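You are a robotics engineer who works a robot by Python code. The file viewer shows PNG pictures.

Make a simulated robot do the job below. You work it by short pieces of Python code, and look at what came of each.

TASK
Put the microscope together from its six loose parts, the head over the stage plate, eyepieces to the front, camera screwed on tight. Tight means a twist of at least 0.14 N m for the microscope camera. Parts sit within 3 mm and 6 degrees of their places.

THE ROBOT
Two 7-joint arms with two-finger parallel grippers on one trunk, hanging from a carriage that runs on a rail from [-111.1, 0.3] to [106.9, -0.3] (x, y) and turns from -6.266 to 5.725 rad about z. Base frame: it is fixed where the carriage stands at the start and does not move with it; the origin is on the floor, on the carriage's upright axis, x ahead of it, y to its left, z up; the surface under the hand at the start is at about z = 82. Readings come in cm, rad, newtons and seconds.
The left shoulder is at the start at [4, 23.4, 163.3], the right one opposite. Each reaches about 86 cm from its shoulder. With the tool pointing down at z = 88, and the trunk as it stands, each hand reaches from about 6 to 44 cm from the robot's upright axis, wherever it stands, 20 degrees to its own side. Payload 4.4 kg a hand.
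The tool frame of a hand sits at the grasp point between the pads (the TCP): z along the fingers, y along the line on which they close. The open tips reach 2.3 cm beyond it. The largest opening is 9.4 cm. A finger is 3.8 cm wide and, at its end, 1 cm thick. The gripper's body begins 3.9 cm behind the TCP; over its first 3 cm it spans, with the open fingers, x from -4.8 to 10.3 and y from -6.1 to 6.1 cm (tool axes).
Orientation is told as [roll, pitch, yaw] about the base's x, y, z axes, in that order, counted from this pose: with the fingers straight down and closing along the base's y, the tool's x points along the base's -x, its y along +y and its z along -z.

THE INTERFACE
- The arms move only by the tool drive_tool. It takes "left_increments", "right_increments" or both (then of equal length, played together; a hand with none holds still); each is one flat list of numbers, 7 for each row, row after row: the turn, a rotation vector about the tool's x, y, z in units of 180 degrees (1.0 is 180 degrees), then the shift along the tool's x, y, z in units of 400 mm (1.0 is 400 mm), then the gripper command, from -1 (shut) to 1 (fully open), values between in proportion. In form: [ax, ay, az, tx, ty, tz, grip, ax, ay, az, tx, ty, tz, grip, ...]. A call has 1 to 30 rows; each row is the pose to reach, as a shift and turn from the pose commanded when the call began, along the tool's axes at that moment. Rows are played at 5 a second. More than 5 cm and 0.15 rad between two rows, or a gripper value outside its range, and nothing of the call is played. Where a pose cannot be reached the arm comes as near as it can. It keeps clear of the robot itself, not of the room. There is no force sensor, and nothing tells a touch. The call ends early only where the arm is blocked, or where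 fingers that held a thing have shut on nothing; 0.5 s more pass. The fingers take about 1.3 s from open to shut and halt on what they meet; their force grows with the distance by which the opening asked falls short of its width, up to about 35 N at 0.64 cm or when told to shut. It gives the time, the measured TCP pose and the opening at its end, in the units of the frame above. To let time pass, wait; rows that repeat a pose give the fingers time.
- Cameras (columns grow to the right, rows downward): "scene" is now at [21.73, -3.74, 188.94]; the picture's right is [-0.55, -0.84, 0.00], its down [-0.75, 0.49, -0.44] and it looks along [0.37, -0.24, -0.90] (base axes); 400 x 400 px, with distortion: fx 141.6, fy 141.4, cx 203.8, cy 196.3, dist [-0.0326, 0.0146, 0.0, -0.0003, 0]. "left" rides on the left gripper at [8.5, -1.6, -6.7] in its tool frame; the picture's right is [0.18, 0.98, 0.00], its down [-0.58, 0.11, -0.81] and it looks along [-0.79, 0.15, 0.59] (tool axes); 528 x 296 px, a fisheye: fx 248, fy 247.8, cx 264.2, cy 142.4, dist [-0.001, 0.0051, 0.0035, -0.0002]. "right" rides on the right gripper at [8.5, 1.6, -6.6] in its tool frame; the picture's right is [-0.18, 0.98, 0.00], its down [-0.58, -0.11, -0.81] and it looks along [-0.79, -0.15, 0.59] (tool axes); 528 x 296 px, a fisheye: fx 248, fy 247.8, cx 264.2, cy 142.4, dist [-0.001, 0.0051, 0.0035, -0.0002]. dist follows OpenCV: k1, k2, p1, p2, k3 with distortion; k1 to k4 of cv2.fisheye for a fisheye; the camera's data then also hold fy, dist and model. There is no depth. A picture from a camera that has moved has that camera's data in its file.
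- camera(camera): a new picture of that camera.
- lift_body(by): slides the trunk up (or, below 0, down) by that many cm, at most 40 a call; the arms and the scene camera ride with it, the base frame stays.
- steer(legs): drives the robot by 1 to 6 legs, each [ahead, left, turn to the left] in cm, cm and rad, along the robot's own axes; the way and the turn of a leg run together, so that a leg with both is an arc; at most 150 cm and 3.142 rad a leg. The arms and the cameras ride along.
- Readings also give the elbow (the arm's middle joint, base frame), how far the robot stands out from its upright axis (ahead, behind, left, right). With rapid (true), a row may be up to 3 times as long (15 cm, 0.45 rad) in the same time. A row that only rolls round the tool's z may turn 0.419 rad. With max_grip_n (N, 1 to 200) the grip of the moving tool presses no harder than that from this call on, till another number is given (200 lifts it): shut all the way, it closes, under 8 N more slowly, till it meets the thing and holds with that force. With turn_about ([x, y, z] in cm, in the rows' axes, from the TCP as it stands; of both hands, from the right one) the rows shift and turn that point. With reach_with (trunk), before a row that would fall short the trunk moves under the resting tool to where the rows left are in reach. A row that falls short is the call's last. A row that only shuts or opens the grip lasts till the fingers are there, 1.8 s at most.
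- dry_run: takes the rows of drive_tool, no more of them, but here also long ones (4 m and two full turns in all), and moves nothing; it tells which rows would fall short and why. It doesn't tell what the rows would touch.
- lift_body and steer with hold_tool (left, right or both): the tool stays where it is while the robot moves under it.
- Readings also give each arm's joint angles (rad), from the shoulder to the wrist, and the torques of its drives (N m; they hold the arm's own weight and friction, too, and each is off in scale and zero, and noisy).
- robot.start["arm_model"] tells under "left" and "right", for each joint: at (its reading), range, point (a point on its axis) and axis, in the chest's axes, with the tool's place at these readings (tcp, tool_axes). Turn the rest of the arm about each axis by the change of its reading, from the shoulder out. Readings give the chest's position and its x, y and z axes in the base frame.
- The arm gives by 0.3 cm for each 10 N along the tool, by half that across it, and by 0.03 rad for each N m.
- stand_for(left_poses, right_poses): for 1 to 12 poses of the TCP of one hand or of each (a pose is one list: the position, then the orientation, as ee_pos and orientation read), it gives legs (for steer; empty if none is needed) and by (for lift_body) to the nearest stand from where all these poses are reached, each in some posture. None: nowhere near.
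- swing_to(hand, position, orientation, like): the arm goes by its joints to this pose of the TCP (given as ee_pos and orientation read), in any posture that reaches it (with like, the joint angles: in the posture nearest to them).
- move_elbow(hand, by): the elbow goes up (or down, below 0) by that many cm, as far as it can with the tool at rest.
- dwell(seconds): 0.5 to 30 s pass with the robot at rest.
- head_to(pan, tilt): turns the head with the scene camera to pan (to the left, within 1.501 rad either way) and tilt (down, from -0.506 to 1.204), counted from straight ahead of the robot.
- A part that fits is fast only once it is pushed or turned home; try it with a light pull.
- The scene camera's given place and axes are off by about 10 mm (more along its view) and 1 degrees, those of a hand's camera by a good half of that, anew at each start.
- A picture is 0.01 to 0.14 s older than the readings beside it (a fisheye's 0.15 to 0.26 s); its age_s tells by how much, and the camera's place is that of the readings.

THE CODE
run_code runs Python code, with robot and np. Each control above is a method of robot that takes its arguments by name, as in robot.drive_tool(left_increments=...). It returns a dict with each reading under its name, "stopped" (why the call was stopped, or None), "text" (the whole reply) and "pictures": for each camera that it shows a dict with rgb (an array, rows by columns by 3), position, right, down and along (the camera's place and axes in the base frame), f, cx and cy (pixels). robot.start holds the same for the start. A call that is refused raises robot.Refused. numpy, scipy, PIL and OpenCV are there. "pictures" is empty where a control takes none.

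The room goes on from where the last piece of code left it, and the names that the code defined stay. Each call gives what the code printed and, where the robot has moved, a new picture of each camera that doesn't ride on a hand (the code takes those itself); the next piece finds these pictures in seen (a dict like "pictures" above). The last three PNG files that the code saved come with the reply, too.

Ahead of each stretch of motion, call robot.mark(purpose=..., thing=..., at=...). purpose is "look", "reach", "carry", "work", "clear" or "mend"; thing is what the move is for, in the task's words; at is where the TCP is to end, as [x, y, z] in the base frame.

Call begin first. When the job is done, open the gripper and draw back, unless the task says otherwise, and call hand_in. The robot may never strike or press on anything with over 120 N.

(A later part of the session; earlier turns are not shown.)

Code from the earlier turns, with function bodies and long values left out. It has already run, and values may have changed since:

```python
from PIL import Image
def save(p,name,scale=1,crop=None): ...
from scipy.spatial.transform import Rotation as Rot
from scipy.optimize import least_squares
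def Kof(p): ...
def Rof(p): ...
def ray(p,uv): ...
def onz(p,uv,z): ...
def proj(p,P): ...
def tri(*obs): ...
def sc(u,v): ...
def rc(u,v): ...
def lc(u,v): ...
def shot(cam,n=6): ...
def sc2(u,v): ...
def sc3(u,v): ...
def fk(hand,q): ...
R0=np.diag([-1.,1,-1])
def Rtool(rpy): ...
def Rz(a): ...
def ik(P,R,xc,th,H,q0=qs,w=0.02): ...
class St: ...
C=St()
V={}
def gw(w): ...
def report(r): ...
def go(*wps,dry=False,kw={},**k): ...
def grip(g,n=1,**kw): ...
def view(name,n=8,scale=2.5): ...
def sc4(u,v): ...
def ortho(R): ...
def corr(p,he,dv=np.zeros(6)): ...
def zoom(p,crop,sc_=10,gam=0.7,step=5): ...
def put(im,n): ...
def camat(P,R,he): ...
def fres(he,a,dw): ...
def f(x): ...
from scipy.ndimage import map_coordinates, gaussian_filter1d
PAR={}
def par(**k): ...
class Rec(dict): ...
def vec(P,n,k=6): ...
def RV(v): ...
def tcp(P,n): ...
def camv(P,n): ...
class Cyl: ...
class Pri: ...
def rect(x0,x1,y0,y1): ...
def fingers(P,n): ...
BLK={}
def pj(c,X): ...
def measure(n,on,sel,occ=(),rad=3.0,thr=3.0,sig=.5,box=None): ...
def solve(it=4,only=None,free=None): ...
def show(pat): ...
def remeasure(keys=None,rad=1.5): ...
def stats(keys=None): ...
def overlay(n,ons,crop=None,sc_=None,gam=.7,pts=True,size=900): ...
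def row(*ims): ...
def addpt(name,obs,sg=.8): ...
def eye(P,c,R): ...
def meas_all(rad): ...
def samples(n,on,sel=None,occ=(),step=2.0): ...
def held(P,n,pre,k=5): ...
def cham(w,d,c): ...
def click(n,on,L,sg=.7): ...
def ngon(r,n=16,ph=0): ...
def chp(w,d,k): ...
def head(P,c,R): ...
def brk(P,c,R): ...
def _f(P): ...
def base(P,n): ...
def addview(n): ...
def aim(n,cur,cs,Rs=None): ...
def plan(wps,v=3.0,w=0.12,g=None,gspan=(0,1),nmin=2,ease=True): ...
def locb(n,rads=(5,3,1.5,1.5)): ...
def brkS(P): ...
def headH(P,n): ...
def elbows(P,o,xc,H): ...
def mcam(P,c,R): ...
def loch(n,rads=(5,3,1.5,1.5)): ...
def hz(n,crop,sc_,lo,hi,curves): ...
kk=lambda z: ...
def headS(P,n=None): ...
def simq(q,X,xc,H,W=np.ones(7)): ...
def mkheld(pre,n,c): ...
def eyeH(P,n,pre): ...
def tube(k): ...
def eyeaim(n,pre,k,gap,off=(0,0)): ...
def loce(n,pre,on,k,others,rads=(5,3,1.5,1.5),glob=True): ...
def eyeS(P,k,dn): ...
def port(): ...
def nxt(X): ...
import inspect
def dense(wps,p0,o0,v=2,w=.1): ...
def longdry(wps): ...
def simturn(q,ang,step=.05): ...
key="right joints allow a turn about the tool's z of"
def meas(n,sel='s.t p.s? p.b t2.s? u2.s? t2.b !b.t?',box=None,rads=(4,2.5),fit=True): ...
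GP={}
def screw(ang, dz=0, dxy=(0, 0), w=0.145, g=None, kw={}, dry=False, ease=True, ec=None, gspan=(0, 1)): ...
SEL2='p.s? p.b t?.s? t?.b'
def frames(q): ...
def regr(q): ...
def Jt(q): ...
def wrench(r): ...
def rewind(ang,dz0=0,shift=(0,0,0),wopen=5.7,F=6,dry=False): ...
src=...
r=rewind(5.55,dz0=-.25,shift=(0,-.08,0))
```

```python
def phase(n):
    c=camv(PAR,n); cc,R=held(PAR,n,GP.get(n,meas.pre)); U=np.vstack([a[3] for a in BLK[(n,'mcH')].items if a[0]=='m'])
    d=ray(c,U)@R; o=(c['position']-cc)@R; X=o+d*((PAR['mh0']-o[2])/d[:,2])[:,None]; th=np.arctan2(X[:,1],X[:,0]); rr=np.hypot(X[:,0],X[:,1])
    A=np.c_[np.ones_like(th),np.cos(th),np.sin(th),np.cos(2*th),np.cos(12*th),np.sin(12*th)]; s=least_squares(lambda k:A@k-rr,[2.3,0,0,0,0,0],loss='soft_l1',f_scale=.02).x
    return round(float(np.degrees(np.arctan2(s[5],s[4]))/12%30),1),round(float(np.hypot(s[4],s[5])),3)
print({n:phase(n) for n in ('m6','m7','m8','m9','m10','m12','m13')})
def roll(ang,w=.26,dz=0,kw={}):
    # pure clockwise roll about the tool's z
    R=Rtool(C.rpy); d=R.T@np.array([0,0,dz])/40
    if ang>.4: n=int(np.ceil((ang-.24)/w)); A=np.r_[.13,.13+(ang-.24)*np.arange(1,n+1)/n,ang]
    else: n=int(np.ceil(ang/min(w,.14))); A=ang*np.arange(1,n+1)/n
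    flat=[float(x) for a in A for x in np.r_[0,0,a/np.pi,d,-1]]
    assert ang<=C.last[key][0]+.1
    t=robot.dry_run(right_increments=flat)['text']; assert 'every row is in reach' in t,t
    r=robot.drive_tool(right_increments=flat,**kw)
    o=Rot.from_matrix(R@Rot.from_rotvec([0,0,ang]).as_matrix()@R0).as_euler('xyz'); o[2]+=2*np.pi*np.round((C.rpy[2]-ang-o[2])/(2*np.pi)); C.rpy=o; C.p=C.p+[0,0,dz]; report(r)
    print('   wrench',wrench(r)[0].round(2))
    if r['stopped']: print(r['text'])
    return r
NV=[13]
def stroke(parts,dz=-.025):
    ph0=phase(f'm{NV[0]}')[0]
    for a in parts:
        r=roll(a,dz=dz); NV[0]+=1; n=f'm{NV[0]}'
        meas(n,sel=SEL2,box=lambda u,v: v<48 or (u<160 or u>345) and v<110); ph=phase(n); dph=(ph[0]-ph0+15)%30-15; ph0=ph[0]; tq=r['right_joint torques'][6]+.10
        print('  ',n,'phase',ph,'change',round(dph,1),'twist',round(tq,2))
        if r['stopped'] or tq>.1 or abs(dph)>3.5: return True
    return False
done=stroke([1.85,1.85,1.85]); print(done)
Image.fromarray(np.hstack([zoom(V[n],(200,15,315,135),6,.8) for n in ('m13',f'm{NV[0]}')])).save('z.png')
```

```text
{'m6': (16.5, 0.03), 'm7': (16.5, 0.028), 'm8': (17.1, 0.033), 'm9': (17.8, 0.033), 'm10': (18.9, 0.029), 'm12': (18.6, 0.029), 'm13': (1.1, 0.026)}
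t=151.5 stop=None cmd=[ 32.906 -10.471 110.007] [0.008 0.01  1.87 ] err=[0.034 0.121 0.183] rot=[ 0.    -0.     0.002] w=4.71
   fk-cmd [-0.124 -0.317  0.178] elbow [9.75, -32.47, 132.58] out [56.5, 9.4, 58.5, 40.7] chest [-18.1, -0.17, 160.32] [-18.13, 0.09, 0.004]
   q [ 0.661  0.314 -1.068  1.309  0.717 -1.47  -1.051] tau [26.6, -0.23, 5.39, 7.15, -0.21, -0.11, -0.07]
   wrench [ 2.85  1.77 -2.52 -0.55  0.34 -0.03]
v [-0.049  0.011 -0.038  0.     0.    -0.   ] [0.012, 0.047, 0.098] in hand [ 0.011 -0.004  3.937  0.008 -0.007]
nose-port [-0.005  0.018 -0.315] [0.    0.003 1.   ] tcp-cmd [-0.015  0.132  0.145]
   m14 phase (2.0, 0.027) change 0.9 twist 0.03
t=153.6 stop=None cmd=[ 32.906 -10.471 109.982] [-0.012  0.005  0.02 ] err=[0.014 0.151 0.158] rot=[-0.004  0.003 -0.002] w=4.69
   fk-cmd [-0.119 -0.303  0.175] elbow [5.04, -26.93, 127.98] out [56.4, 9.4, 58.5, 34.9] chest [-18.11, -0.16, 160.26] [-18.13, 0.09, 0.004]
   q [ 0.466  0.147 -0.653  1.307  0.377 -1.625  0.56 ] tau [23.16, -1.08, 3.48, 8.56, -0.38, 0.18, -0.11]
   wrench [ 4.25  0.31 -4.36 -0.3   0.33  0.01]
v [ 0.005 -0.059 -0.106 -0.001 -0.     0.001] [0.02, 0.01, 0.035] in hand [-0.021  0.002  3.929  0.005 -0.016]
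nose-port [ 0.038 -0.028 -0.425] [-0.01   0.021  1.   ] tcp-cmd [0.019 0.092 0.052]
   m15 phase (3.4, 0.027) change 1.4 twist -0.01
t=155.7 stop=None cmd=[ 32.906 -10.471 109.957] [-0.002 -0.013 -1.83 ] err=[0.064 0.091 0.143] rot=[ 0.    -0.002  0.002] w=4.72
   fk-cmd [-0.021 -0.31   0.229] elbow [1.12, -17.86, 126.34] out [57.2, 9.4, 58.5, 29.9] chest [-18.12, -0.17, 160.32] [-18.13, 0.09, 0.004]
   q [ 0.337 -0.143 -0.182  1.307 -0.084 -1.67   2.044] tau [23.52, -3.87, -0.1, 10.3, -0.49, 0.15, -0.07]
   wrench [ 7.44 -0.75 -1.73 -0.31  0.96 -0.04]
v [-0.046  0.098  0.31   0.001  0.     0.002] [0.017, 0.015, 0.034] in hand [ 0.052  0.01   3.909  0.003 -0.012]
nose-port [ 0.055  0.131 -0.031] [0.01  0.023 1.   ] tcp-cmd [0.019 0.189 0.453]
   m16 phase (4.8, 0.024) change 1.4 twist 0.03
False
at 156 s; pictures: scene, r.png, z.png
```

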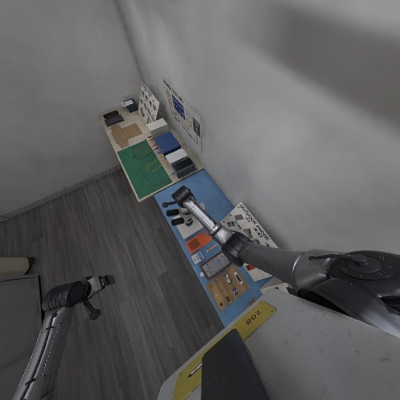

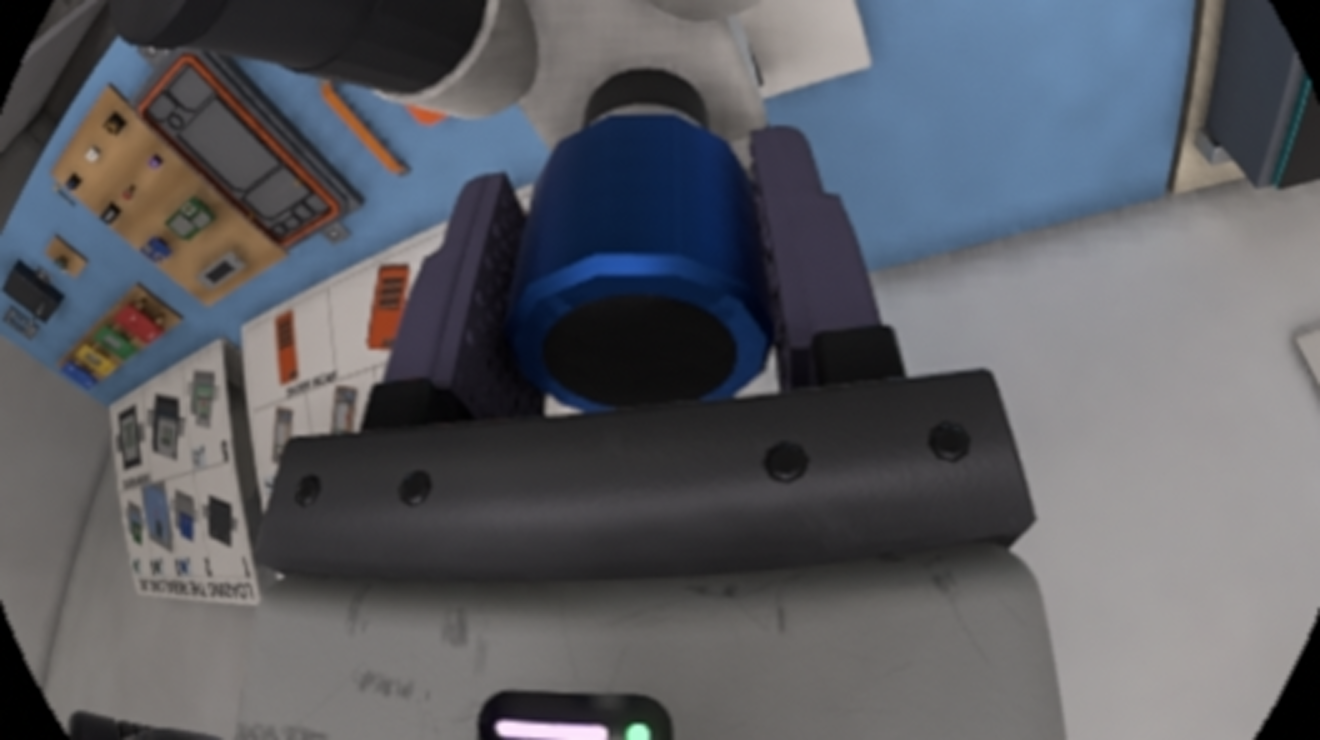

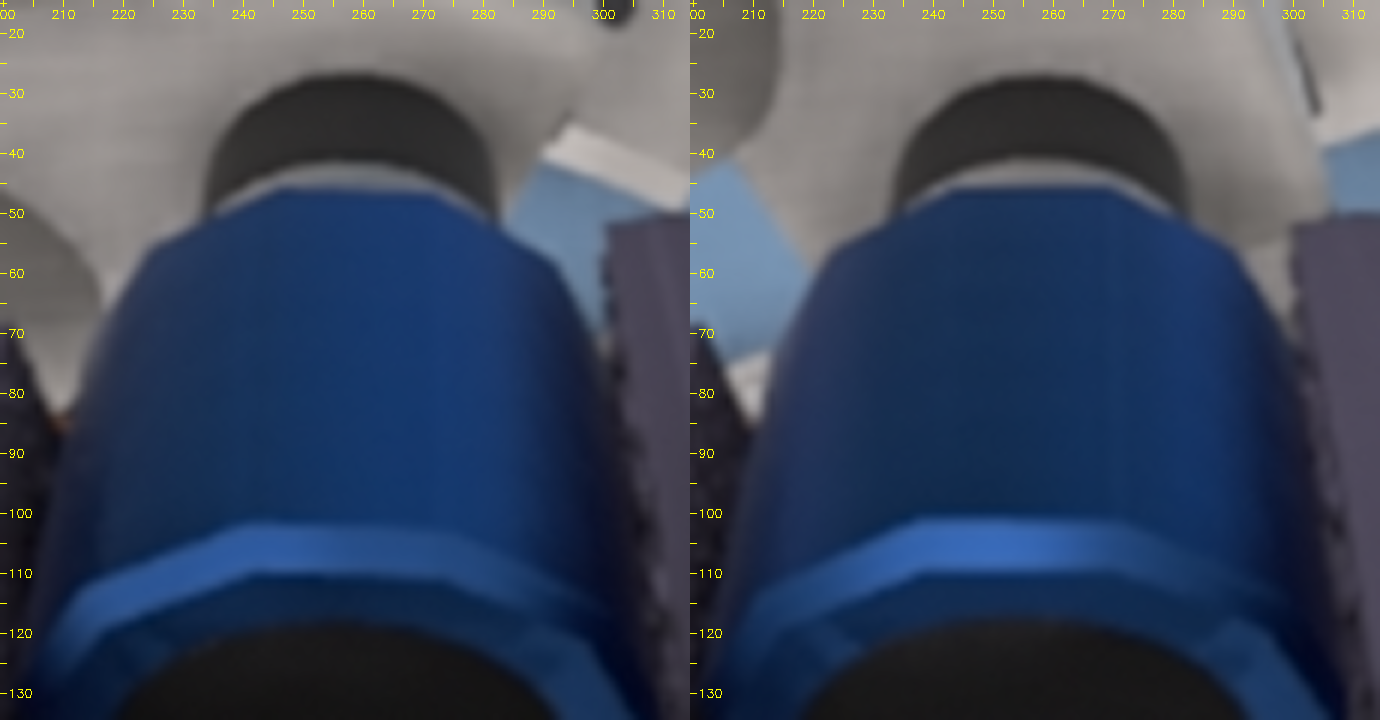

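```python
def again(shift=(0,0,-.02),ang=5.55):
    r=rewind(ang,shift=shift); assert r and not r['stopped']
    print('   wrench',wrench(C.last)[0].round(2)); NV[0]+=1; meas(f'm{NV[0]}'); return f'm{NV[0]}'
n0=again((-.03,0,-.02))
done=stroke([1.85,1.85,1.85],dz=-.03); print(done)
Image.fromarray(np.hstack([zoom(V[n],(200,15,315,135),6,.8) for n in (n0,f'm{NV[0]}')])).save('z.png')
```

```text
sim [ 0.87  0.38 -1.44  1.31  0.96 -1.29 -2.74] elbow y -34.4 18 [0.175, -5.934]
t=161.9 stop=None cmd=[ 32.876 -10.471 109.937] [ 0.007 -0.011  3.72 ] err=[0.094 0.131 0.163] rot=[-0.002  0.004  0.004] w=4.73
   fk-cmd [-0.049 -0.253  0.21 ] elbow [13.76, -33.99, 137.51] out [62.1, 9.4, 58.5, 41.8] chest [-18.12, -0.17, 160.32] [-18.13, 0.09, 0.004]
   q [ 0.867  0.375 -1.435  1.304  0.963 -1.297 -2.747] tau [28.83, 1.15, 7.08, 4.11, -0.49, 0.05, -0.12]
   wrench [ 4.77 -0.35 -3.51 -0.16  0.33  0.02]
v [-0.06   0.008  0.094 -0.    -0.    -0.001] [0.017, 0.011, 0.025] in hand [ 0.025  0.031  3.918 -0.002 -0.007]
nose-port [ 0.032  0.014 -0.254] [0.014 0.019 1.   ] tcp-cmd [0.034 0.139 0.257]
t=164.1 stop=None cmd=[ 32.876 -10.471 109.907] [0.008 0.01  1.87 ] err=[0.084 0.081 0.163] rot=[ 0.001 -0.001  0.005] w=4.73
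   fk-cmd [-0.061 -0.274  0.249] elbow [9.81, -32.52, 132.39] out [56.5, 9.4, 58.5, 40.8] chest [-18.11, -0.17, 160.33] [-18.13, 0.09, 0.004]
   q [ 0.663  0.316 -1.073  1.309  0.721 -1.461 -1.051] tau [25.81, -0.28, 6.19, 7.83, -0.35, -0.04, -0.06]
   wrench [ 0.3   0.24  0.2  -0.3  -0.21 -0.04]
v [-0.076  0.029 -0.002  0.     0.    -0.   ] [0.012, 0.049, 0.101] in hand [ 0.001  0.006  3.902  0.006 -0.01 ]
nose-port [-0.018  0.014 -0.364] [ 0.002 -0.003  1.   ] tcp-cmd [0.008 0.11  0.161]
   m18 phase (16.1, 0.032) change 0.7 twist 0.04
t=166.3 stop=None cmd=[ 32.876 -10.471 109.877] [-0.012  0.005  0.02 ] err=[0.054 0.111 0.173] rot=[-0.     0.004  0.002] w=4.72
   fk-cmd [-0.094 -0.258  0.274] elbow [5.37, -26.91, 128.13] out [56.4, 9.4, 58.5, 35.0] chest [-18.12, -0.16, 160.29] [-18.13, 0.09, 0.004]
   q [ 0.468  0.15  -0.658  1.306  0.386 -1.62   0.557] tau [24.43, -0.92, 4.18, 9.12, -0.66, 0.08, -0.06]
   wrench [ 4.88 -0.37 -1.73 -0.46  0.37 -0.04]
v [-0.14   0.031  0.018 -0.003 -0.002  0.006] [0.019, 0.009, 0.037] in hand [-0.049  0.008  3.918  0.004 -0.018]
nose-port [-0.066  0.031 -0.381] [-0.012  0.019  1.   ] tcp-cmd [-0.086  0.142  0.191]
   m19 phase (17.0, 0.031) change 0.9 twist 0.04
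t=168.5 stop=None cmd=[ 32.876 -10.471 109.847] [-0.002 -0.013 -1.83 ] err=[-0.026 -0.049  0.243] rot=[-0.002 -0.002 -0.001] w=4.7
   fk-cmd [-0.017 -0.377  0.273] elbow [1.16, -17.56, 126.69] out [57.1, 9.4, 58.5, 29.9] chest [-18.1, -0.18, 160.33] [-18.13, 0.09, 0.004]
   q [ 0.335 -0.138 -0.188  1.309 -0.079 -1.667  2.051] tau [21.34, -4.74, -0.57, 10.46, -0.11, 0.01, -0.08]
   wrench [ 0.38 -0.38 -0.68 -0.03  0.04 -0.02]
v [0.083 0.249 0.412 0.003 0.001 0.004] [0.018, 0.016, 0.037] in hand [ 0.065  0.004  3.898  0.005 -0.012]
nose-port [0.065 0.16  0.072] [0.01  0.021 1.   ] tcp-cmd [0.057 0.2   0.655]
   m20 phase (18.4, 0.031) change 1.4 twist 0.02
False
at 168 s; pictures: scene, r.png, z.png
```

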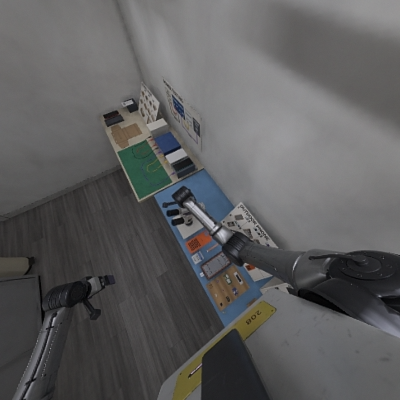

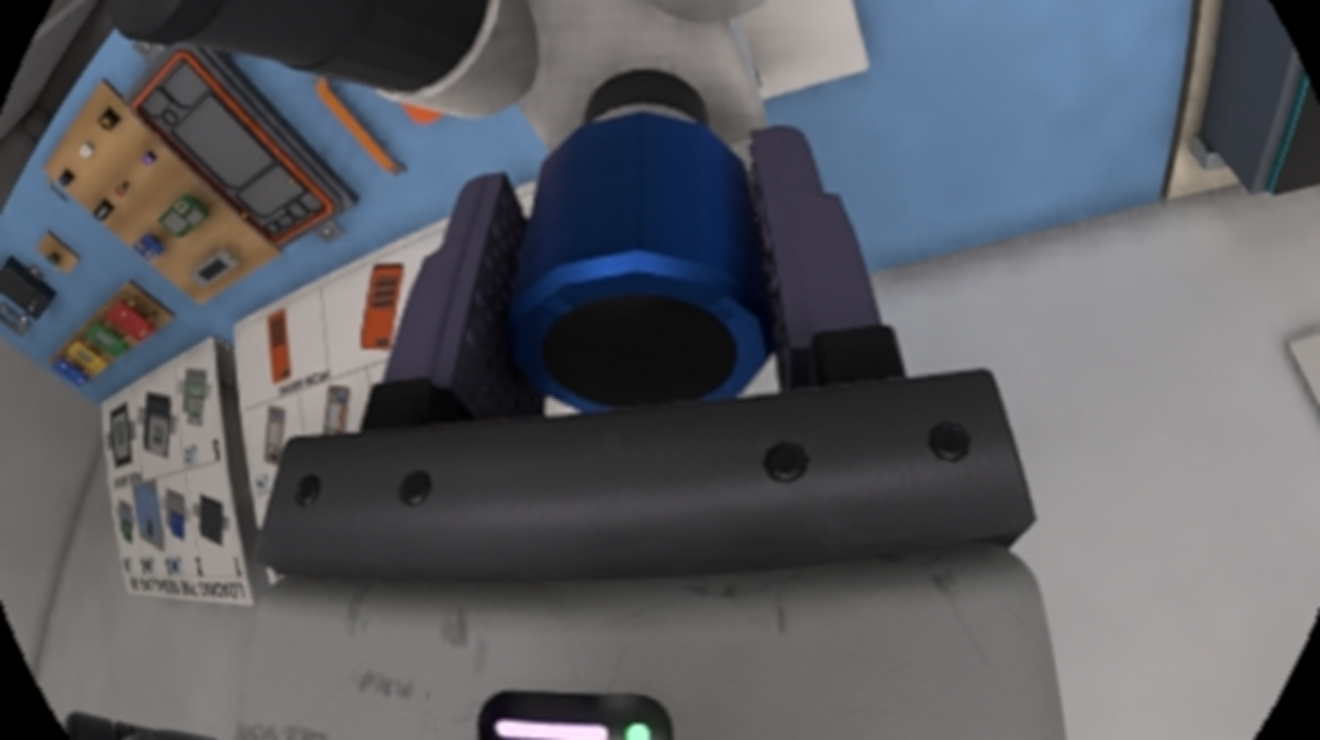

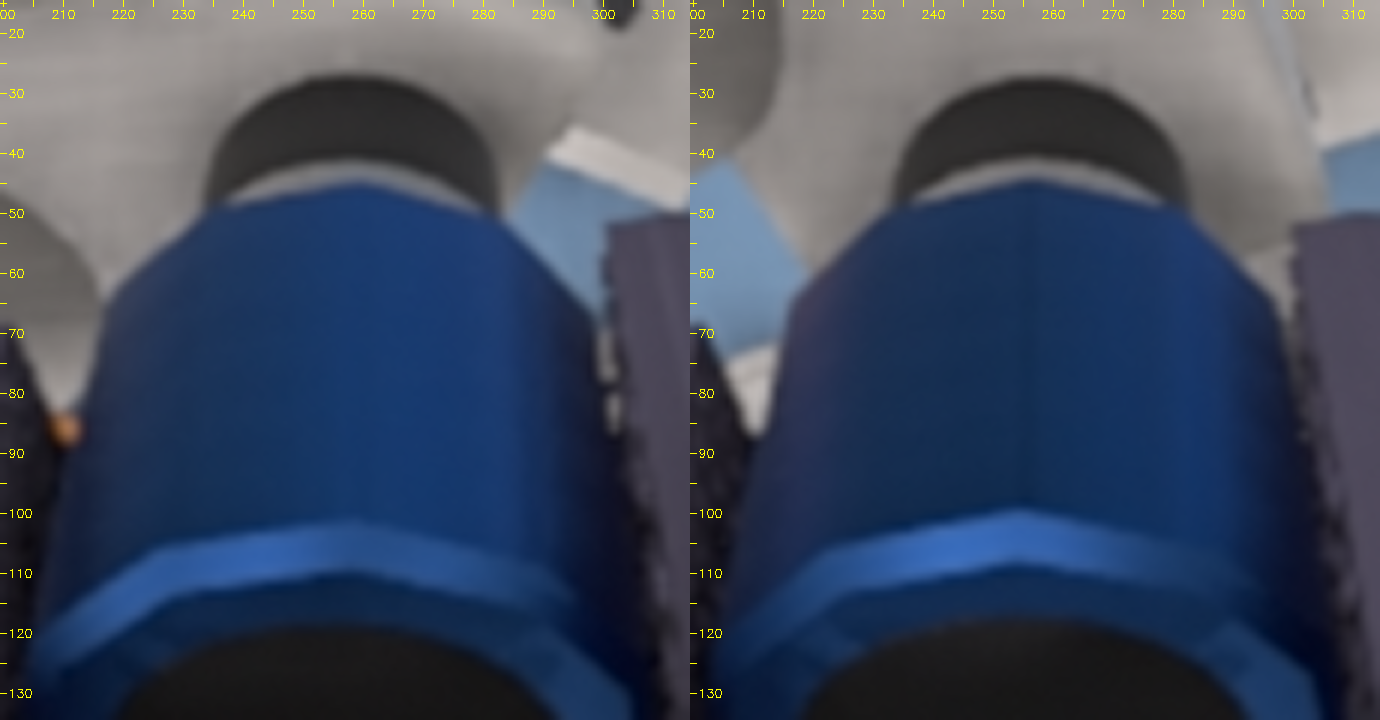

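```python
n0=again((0,0,-.01))
done=stroke([1.85,1.85,1.85],dz=-.03); print(done)
Image.fromarray(np.hstack([zoom(V[n],(200,15,315,135),6,.8) for n in (n0,f'm{NV[0]}')])).save('z.png')
```

```text
sim [ 0.87  0.38 -1.45  1.31  0.96 -1.29 -2.73] elbow y -34.5 18 [0.349, -5.934]
t=173.6 stop=None cmd=[ 32.876 -10.471 109.837] [ 0.007 -0.011  3.72 ] err=[-0.046 -0.029  0.203] rot=[-0.003 -0.     0.007] w=4.75
   fk-cmd [-0.062 -0.286  0.235] elbow [13.5, -34.07, 137.32] out [62.0, 9.4, 58.5, 41.9] chest [-18.1, -0.17, 160.33] [-18.13, 0.09, 0.004]
   q [ 0.869  0.377 -1.443  1.307  0.96  -1.29  -2.742] tau [27.67, 0.46, 6.81, 4.94, -0.13, -0.02, -0.08]
   wrench [ 1.49 -0.03 -2.3  -0.06  0.14 -0.02]
v [ 0.054  0.154  0.05  -0.    -0.    -0.001] [0.017, 0.011, 0.026] in hand [ 0.064  0.017  3.847  0.002 -0.01 ]
nose-port [ 0.053  0.03  -0.288] [0.013 0.019 1.   ] tcp-cmd [0.008 0.125 0.253]
t=176.0 stop=None cmd=[ 32.876 -10.471 109.807] [0.008 0.01  1.87 ] err=[0.064 0.061 0.263] rot=[-0.001  0.     0.003] w=4.72
   fk-cmd [ 0.016 -0.298  0.253] elbow [9.7, -32.11, 132.79] out [56.4, 9.4, 58.5, 40.8] chest [-18.11, -0.17, 160.32] [-18.13, 0.09, 0.004]
   q [ 0.667  0.316 -1.08   1.304  0.723 -1.456 -1.045] tau [26.55, 0.33, 6.18, 7.2, -0.26, -0.01, -0.08]
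   wrench [ 2.38 -0.05 -1.17 -0.19  0.17 -0.02]
v [-0.06   0.051 -0.087  0.     0.    -0.   ] [0.012, 0.051, 0.104] in hand [ 0.029 -0.     3.836  0.007 -0.013]
nose-port [-0.006 -0.019 -0.384] [ 0.001 -0.002  1.   ] tcp-cmd [0.004 0.112 0.176]
   m22 phase (2.9, 0.025) change 2.2 twist 0.02
t=178.1 stop=None cmd=[ 32.876 -10.471 109.777] [-0.012  0.005  0.02 ] err=[0.054 0.061 0.273] rot=[-0.002  0.004 -0.001] w=4.67
   fk-cmd [-0.023 -0.316  0.26 ] elbow [4.91, -26.88, 128.59] out [56.4, 9.4, 58.5, 35.2] chest [-18.12, -0.16, 160.25] [-18.13, 0.09, 0.004]
   q [ 0.473  0.155 -0.668  1.302  0.394 -1.614  0.567] tau [24.64, -0.56, 4.32, 9.07, -0.75, 0.05, -0.06]
   wrench [ 4.76 -0.78 -1.51 -0.48  0.32 -0.04]
v [-0.15   0.078 -0.073 -0.003 -0.002  0.007] [0.019, 0.009, 0.035] in hand [-0.032  0.005  3.854  0.005 -0.018]
nose-port [-0.092  0.021 -0.407] [-0.012  0.021  1.   ] tcp-cmd [-0.096  0.139  0.2  ]
   m23 phase (3.8, 0.022) change 0.9 twist 0.04
t=180.3 stop=None cmd=[ 32.876 -10.471 109.747] [-0.002 -0.013 -1.83 ] err=[0.074 0.081 0.273] rot=[-0.004 -0.001  0.   ] w=4.67
   fk-cmd [-0.063 -0.196  0.124] elbow [0.88, -18.01, 126.35] out [57.1, 9.4, 58.5, 29.9] chest [-18.08, -0.08, 160.31] [-18.13, 0.09, 0.004]
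   q [ 0.337 -0.134 -0.197  1.3   -0.073 -1.665  2.058] tau [21.51, -3.69, -0.52, 10.9, -0.21, 0.01, -0.14]
   wrench [-1.61 -1.77  0.65  0.08 -0.32  0.05]
v [-0.027  0.138  0.15  -0.    -0.     0.   ] [0.017, 0.015, 0.035] in hand [ 0.029  0.012  3.848  0.003 -0.008]
nose-port [ 0.05   0.122 -0.209] [0.008 0.024 1.   ] tcp-cmd [0.047 0.219 0.423]
   m24 phase (4.3, 0.028) change 0.5 twist -0.04
False
at 180 s; pictures: scene, r.png, z.png
```

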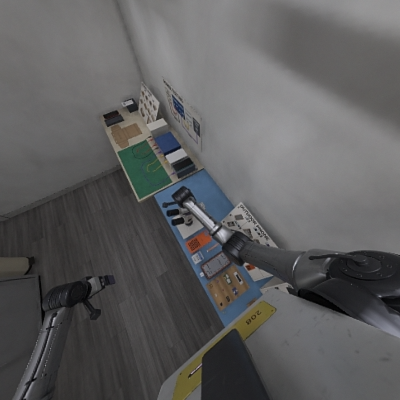

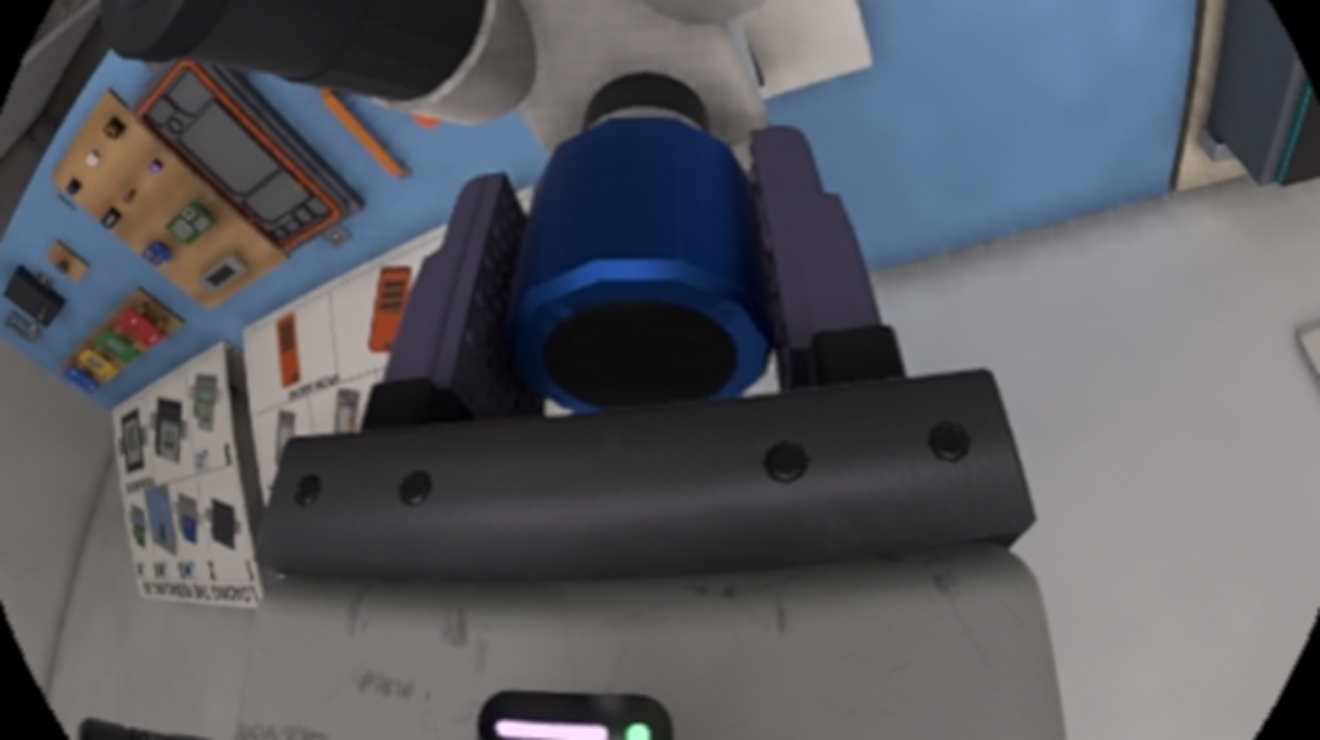

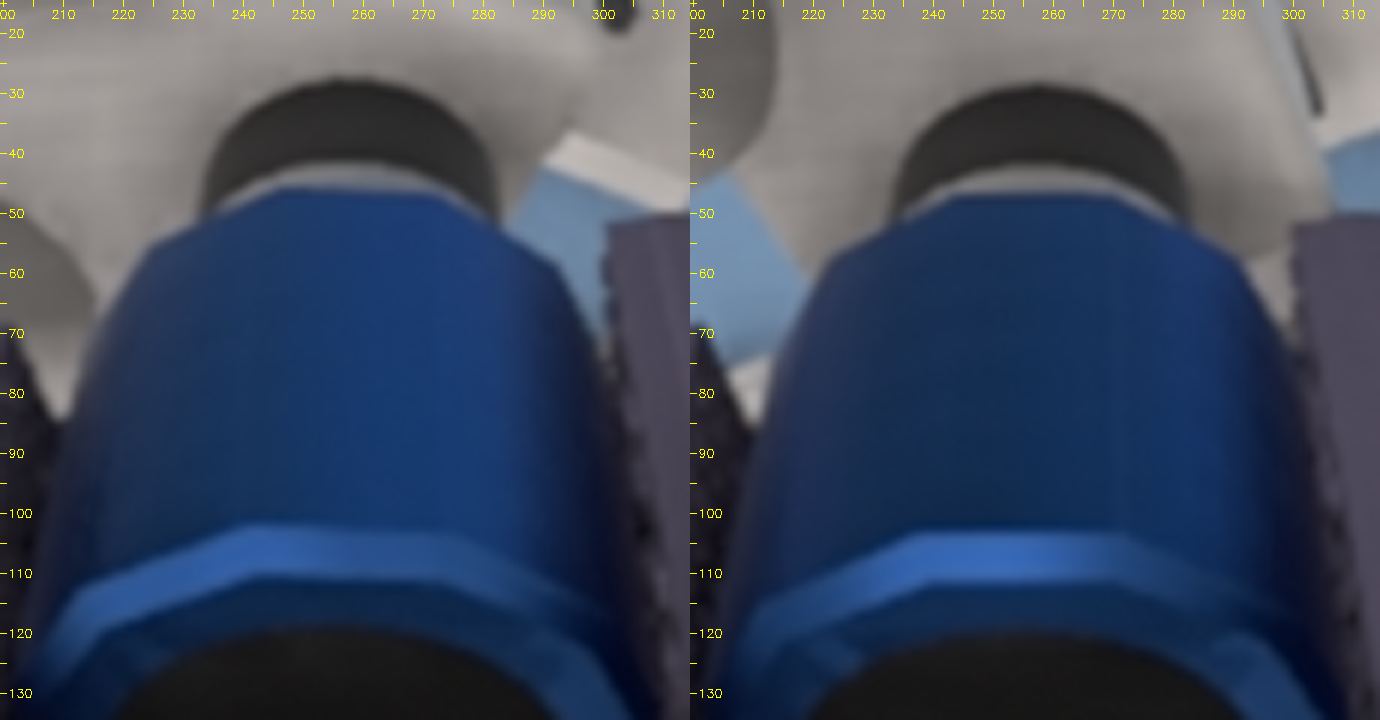

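```python
def band(n):
    im=V[n]['f32'].mean(2); vs=np.arange(18,50,.05); out=[]
    for u in range(253,263):
        pr=map_coordinates(im,[vs,np.full_like(vs,u)],order=3); g=gaussian_filter1d(pr,10,order=1)
        a=vs<34; b=(vs>36)&(vs<44.5); out.append((vs[a][np.argmin(g[a])],vs[b][np.argmax(g[b])]))
    o=np.mean(out,0); return round(float(o[1]-o[0]),2)
for ns in (('m7','m8','m9','m10'),('m13','m14','m15','m16'),('m17','m18','m19','m20'),('m21','m22','m23','m24')): b=[band(n) for n in ns]; print(b,np.mean(b).round(2))
```

```text
[15.24, 15.84, 15.55, 14.96] 15.4
[15.09, 15.15, 14.34, 14.25] 14.71
[14.55, 14.59, 14.15, 13.92] 14.3
[14.14, 14.05, 13.52, 13.65] 13.84
at 180 s; pictures: none, as the robot has not moved
```

```python
n0=again((0,0,0))
done=stroke([1.85,1.85,1.85],dz=-.025); print(done,[band(f'm{i}') for i in range(int(n0[1:]),NV[0]+1)])
Image.fromarray(np.hstack([zoom(V[n],(200,15,315,135),6,.8) for n in (n0,f'm{NV[0]}')])).save('z.png')
```

```text
sim [ 0.87  0.37 -1.45  1.3   0.97 -1.28 -2.74] elbow y -34.3 18 [0.349, -5.934]
t=186.0 stop=None cmd=[ 32.876 -10.471 109.747] [ 0.007 -0.011  3.72 ] err=[0.064 0.071 0.333] rot=[-0.002 -0.001  0.003] w=4.77
   fk-cmd [-0.034 -0.257  0.239] elbow [13.98, -34.25, 137.52] out [62.0, 9.4, 58.5, 41.8] chest [-18.1, -0.08, 160.34] [-18.13, 0.09, 0.004]
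   q [ 0.871  0.377 -1.447  1.302  0.967 -1.285 -2.744] tau [28.82, 1.05, 7.21, 3.83, -0.48, 0.02, -0.12]
   wrench [ 6.01  0.13 -4.03 -0.25  0.55  0.01]
v [-0.038  0.069  0.011  0.     0.     0.   ] [0.017, 0.011, 0.026] in hand [ 0.031  0.03   3.901 -0.001 -0.013]
nose-port [ 0.048  0.022 -0.341] [0.014 0.021 1.   ] tcp-cmd [0.026 0.14  0.344]
t=188.2 stop=None cmd=[ 32.876 -10.471 109.722] [0.008 0.01  1.87 ] err=[0.064 0.091 0.238] rot=[0.004 0.001 0.007] w=4.7
   fk-cmd [-0.057 -0.222  0.193] elbow [9.84, -32.45, 132.65] out [56.5, 9.4, 58.4, 40.9] chest [-18.09, -0.08, 160.33] [-18.13, 0.09, 0.004]
   q [ 0.668  0.318 -1.086  1.302  0.73  -1.45  -1.049] tau [25.76, -0.3, 5.97, 6.82, -0.26, -0.06, -0.06]
   wrench [ 3.87  1.5  -2.98 -0.47  0.44 -0.04]
v [-0.038 -0.038 -0.052  0.     0.    -0.   ] [0.012, 0.054, 0.109] in hand [-0.031  0.009  3.877  0.005 -0.008]
nose-port [-0.014 -0.011 -0.5  ] [ 0.002 -0.001  1.   ] tcp-cmd [0.026 0.053 0.186]
   m26 phase (18.3, 0.033) change 2.7 twist 0.04
t=190.4 stop=None cmd=[ 32.876 -10.471 109.697] [-0.012  0.005  0.02 ] err=[0.074 0.211 0.263] rot=[ 0.001 -0.001  0.006] w=4.75
   fk-cmd [0.096 0.013 0.178] elbow [5.32, -27.03, 128.29] out [56.4, 9.4, 58.5, 35.3] chest [-17.96, 0.14, 160.25] [-18.13, 0.1, 0.004]
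   q [ 0.473  0.157 -0.674  1.3    0.396 -1.607  0.564] tau [24.85, 0.15, 4.42, 8.29, -0.65, -0.02, 0.03]
   wrench [ 7.04 -0.81 -3.3  -0.45  0.8  -0.14]
v [-0.107 -0.075 -0.136 -0.003 -0.002  0.007] [0.02, 0.009, 0.037] in hand [ 0.002  0.014  3.863  0.004 -0.016]
nose-port [-0.049  0.033 -0.569] [-0.014  0.018  1.   ] tcp-cmd [-0.033  0.136  0.127]
   m27 phase (16.0, 0.033) change -2.3 twist 0.13
True [13.38, 13.64, 13.02]
at 190 s; pictures: scene, r.png, z.png
```

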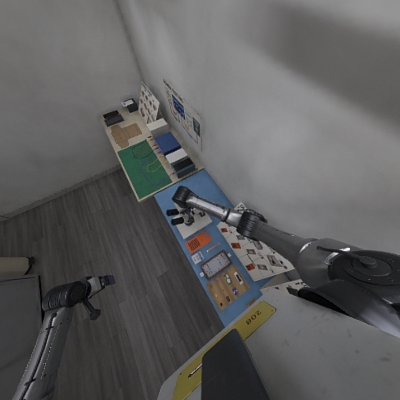

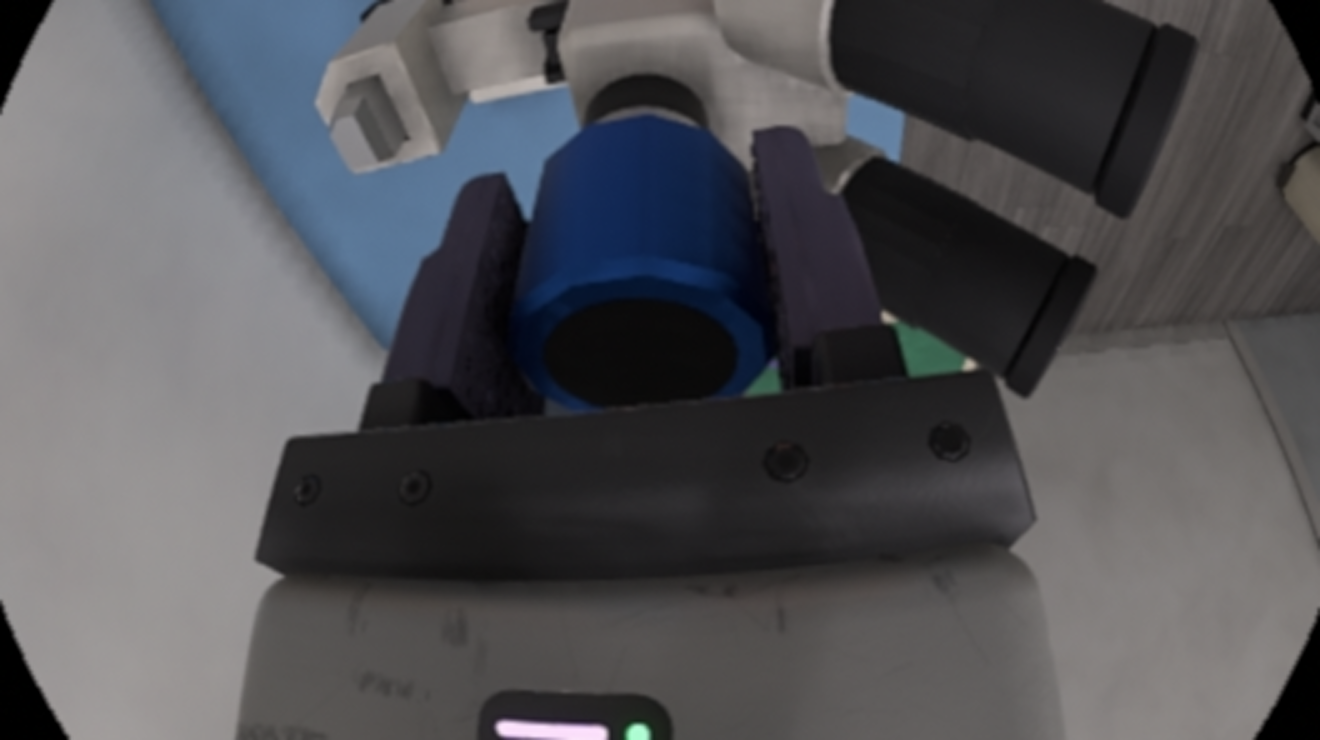

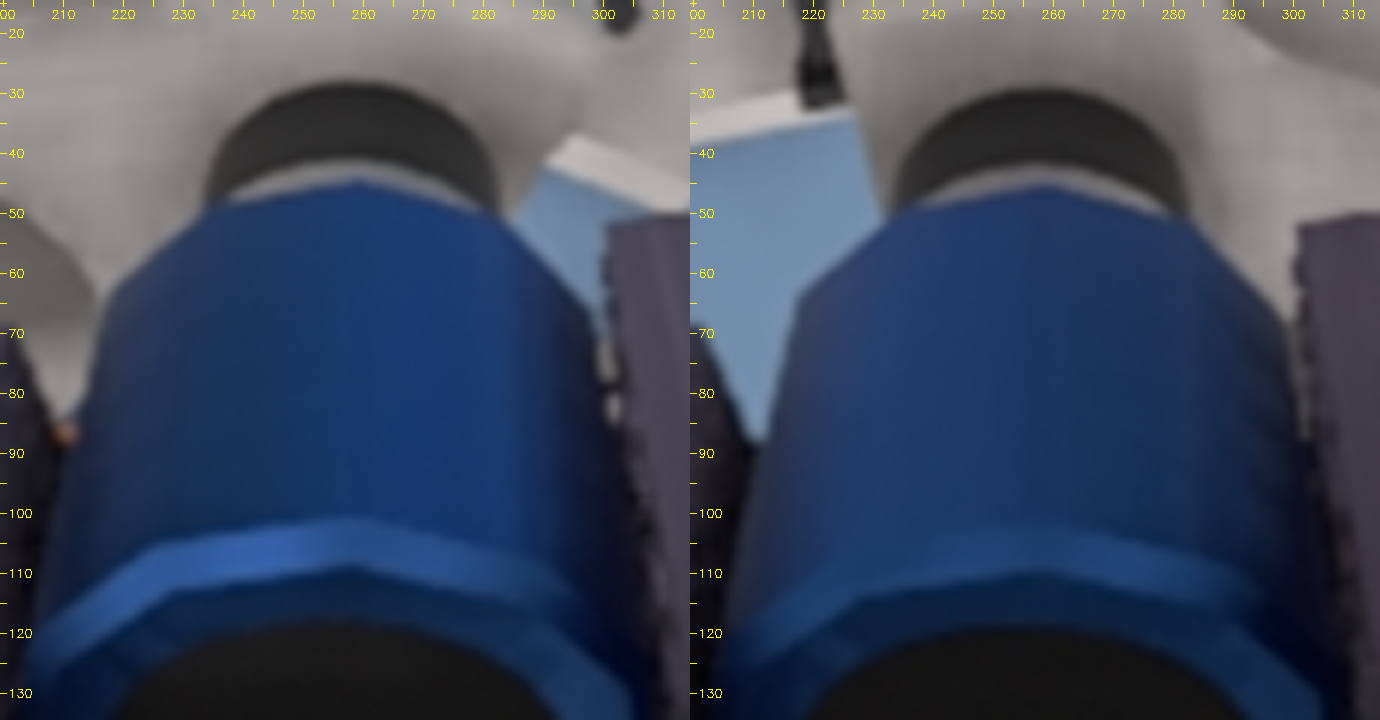

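```python
ph0=phase(f'm{NV[0]}')[0]
r=roll(.27,w=.068,kw=dict(max_grip_n=10)); NV[0]+=1; n=f'm{NV[0]}'
meas(n,sel=SEL2,box=lambda u,v: v<48 or (u<160 or u>345) and v<110); print(ph0,phase(n),'twist',r['right_joint torques'][6]+.1,band(n))
Image.fromarray(np.hstack([zoom(V[k],(200,15,315,135),6,.8) for k in (f'm{NV[0]-1}',n)])).save('z.png')
```

```text
t=191.6 stop=None cmd=[ 32.876 -10.471 109.697] [-0.013  0.002 -0.25 ] err=[0.104 0.211 0.263] rot=[0.001 0.004 0.006] w=4.74
   fk-cmd [0.205 0.07  0.309] elbow [4.72, -25.81, 127.77] out [56.4, 9.4, 58.5, 33.9] chest [-17.96, 0.15, 160.25] [-18.13, 0.09, 0.004]
   q [ 0.449  0.12  -0.604  1.299  0.335 -1.627  0.784] tau [23.51, 0.01, 3.94, 8.79, -0.76, -0.12, -0.01]
   wrench [ 3.9  -2.29 -2.39 -0.35  0.35 -0.09]
v [-0.156 -0.07   0.205 -0.    -0.    -0.   ] [0.021, 0.013, 0.04] in hand [ 0.052 -0.004  3.87   0.007 -0.017]
nose-port [-0.138  0.045 -0.236] [-0.007  0.023  1.   ] tcp-cmd [-0.051  0.141  0.468]
16.0 (29.1, 0.02) twist 0.09000000000000001 13.05
at 192 s; pictures: scene, r.png, z.png
```

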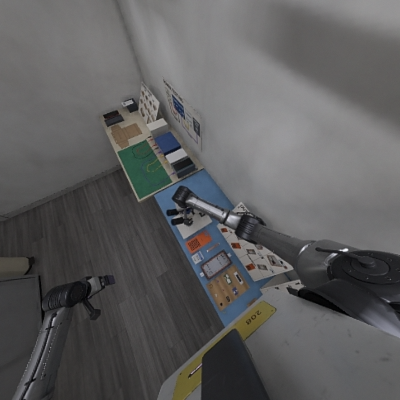

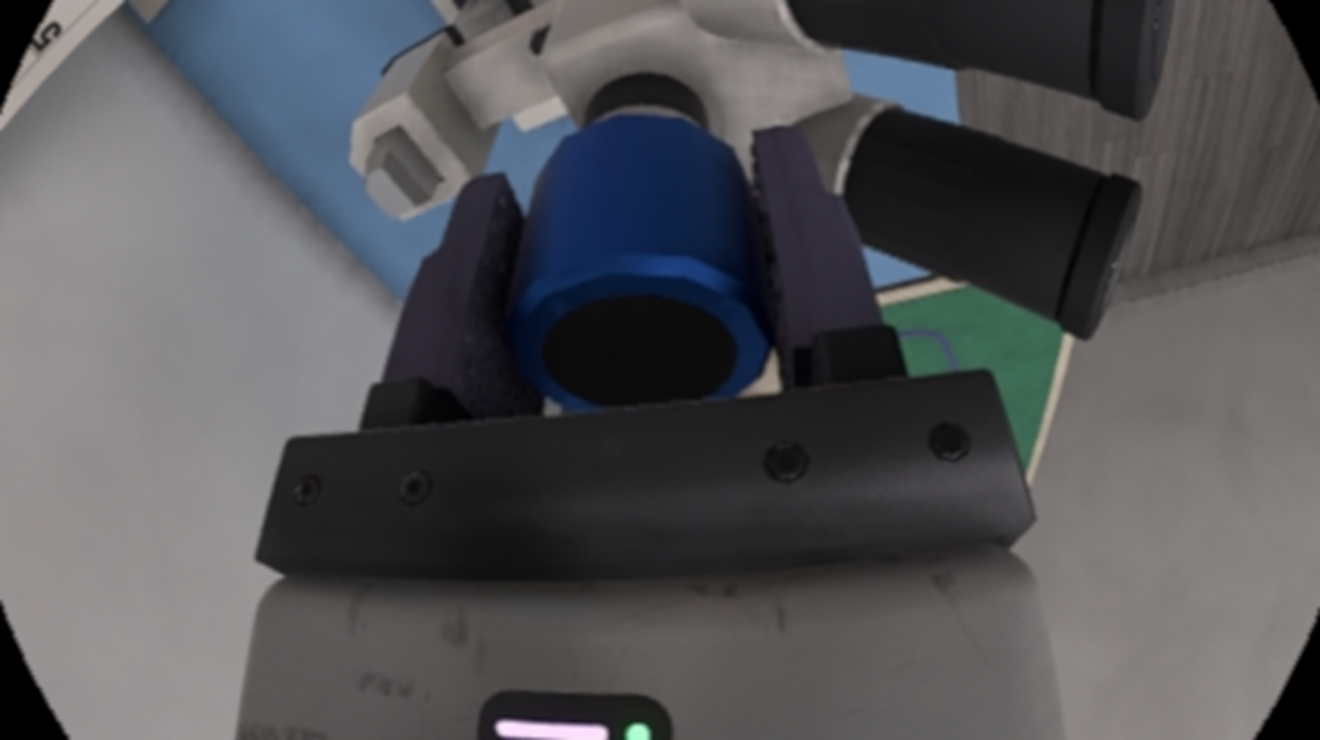

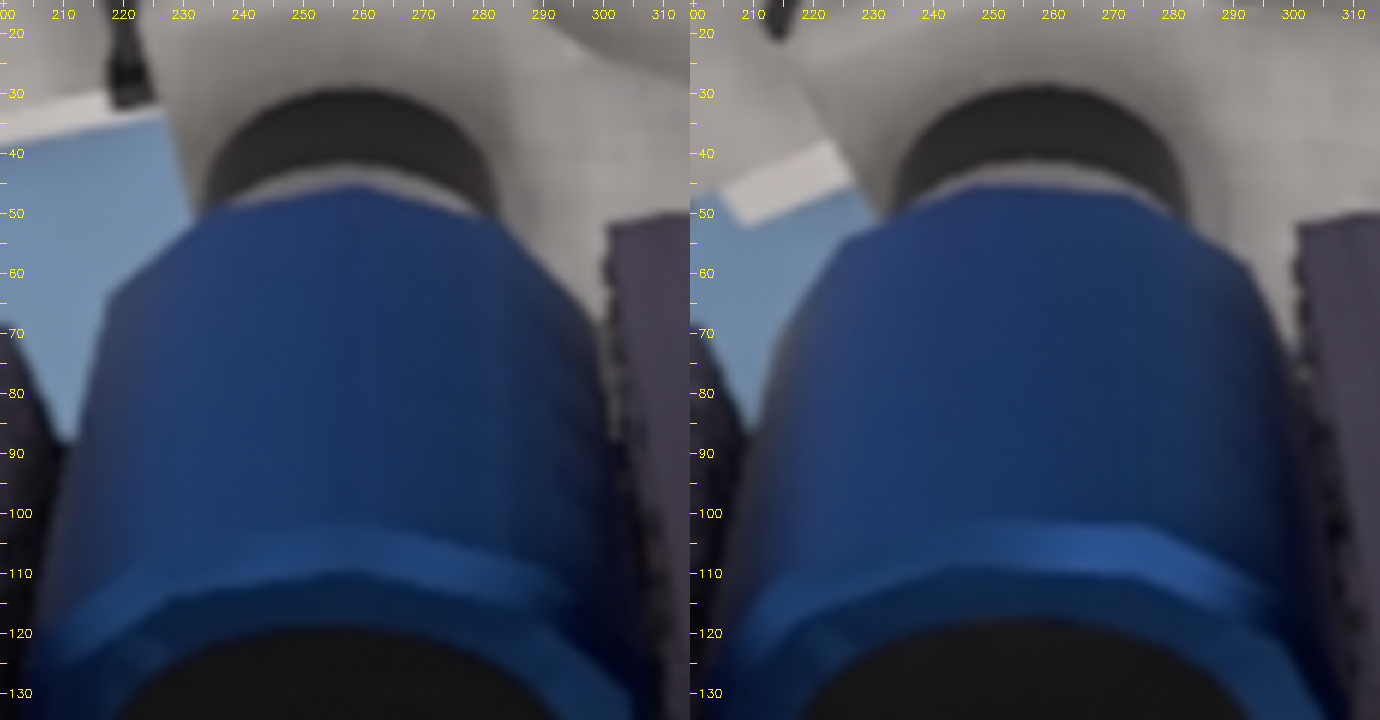

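```python
ph0=phase(f'm{NV[0]}')[0]
for i in range(3):
    r=roll(.02,w=.007 if i==0 else .01,kw=dict(max_grip_n=18)); tq=r['right_joint torques'][6]+.1; print('twist',round(tq,2))
    if tq>=.22 or r['stopped']: break
NV[0]+=1; n=f'm{NV[0]}'
meas(n,sel=SEL2,box=lambda u,v: v<48 or (u<160 or u>345) and v<110); print(ph0,phase(n),band(n))
Image.fromarray(np.hstack([zoom(V[k],(200,15,315,135),6,.8) for k in (f'm{NV[0]-1}',n)])).save('z.png')
```

```text
t=192.2 stop=None cmd=[ 32.876 -10.471 109.697] [-0.013  0.002 -0.27 ] err=[0.084 0.211 0.263] rot=[0.001 0.004 0.011] w=4.71
   fk-cmd [ 0.096 -0.017  0.189] elbow [4.54, -26.18, 127.62] out [56.4, 9.4, 58.5, 33.8] chest [-17.96, 0.15, 160.25] [-18.13, 0.09, 0.004]
   q [ 0.445  0.119 -0.599  1.299  0.332 -1.628  0.798] tau [23.57, -0.15, 3.79, 9.1, -0.66, -0.19, 0.07]
   wrench [ 2.76 -2.06 -1.36 -0.34  0.28 -0.17]
twist 0.17
t=192.9 stop=None cmd=[ 32.876 -10.471 109.697] [-0.013  0.001 -0.29 ] err=[0.074 0.211 0.263] rot=[0.    0.002 0.008] w=4.71
   fk-cmd [0.129 0.03  0.239] elbow [4.23, -25.92, 127.57] out [56.4, 9.4, 58.5, 33.7] chest [-17.94, 0.14, 160.25] [-18.13, 0.09, 0.004]
   q [ 0.443  0.115 -0.593  1.3    0.326 -1.63   0.815] tau [22.83, -0.87, 3.61, 9.7, -0.38, -0.31, 0.1]
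   wrench [-0.68 -2.2   0.52 -0.12 -0.03 -0.2 ]
twist 0.2
t=193.4 stop=None cmd=[ 32.876 -10.471 109.697] [-0.013  0.001 -0.31 ] err=[0.054 0.221 0.263] rot=[-0.001  0.003  0.017] w=4.68
   fk-cmd [0.109 0.088 0.226] elbow [4.37, -25.7, 127.57] out [56.4, 9.4, 58.5, 33.6] chest [-17.94, 0.13, 160.25] [-18.13, 0.09, 0.004]
   q [ 0.442  0.113 -0.592  1.3    0.323 -1.63   0.824] tau [22.48, -0.9, 3.7, 9.45, -0.43, -0.32, 0.22]
   wrench [-0.34 -2.12 -0.16 -0.17  0.02 -0.32]
twist 0.32
v [-0.086 -0.062 -0.14  -0.003 -0.001  0.006] [0.014, 0.011, 0.031] in hand [ 0.016  0.001  3.868  0.004 -0.019]
nose-port [-0.073  0.042 -0.578] [-0.012  0.026  1.   ] tcp-cmd [-0.032  0.159  0.123]
29.1 (4.4, 0.024) 12.75
at 193 s; pictures: scene, r.png, z.png
```

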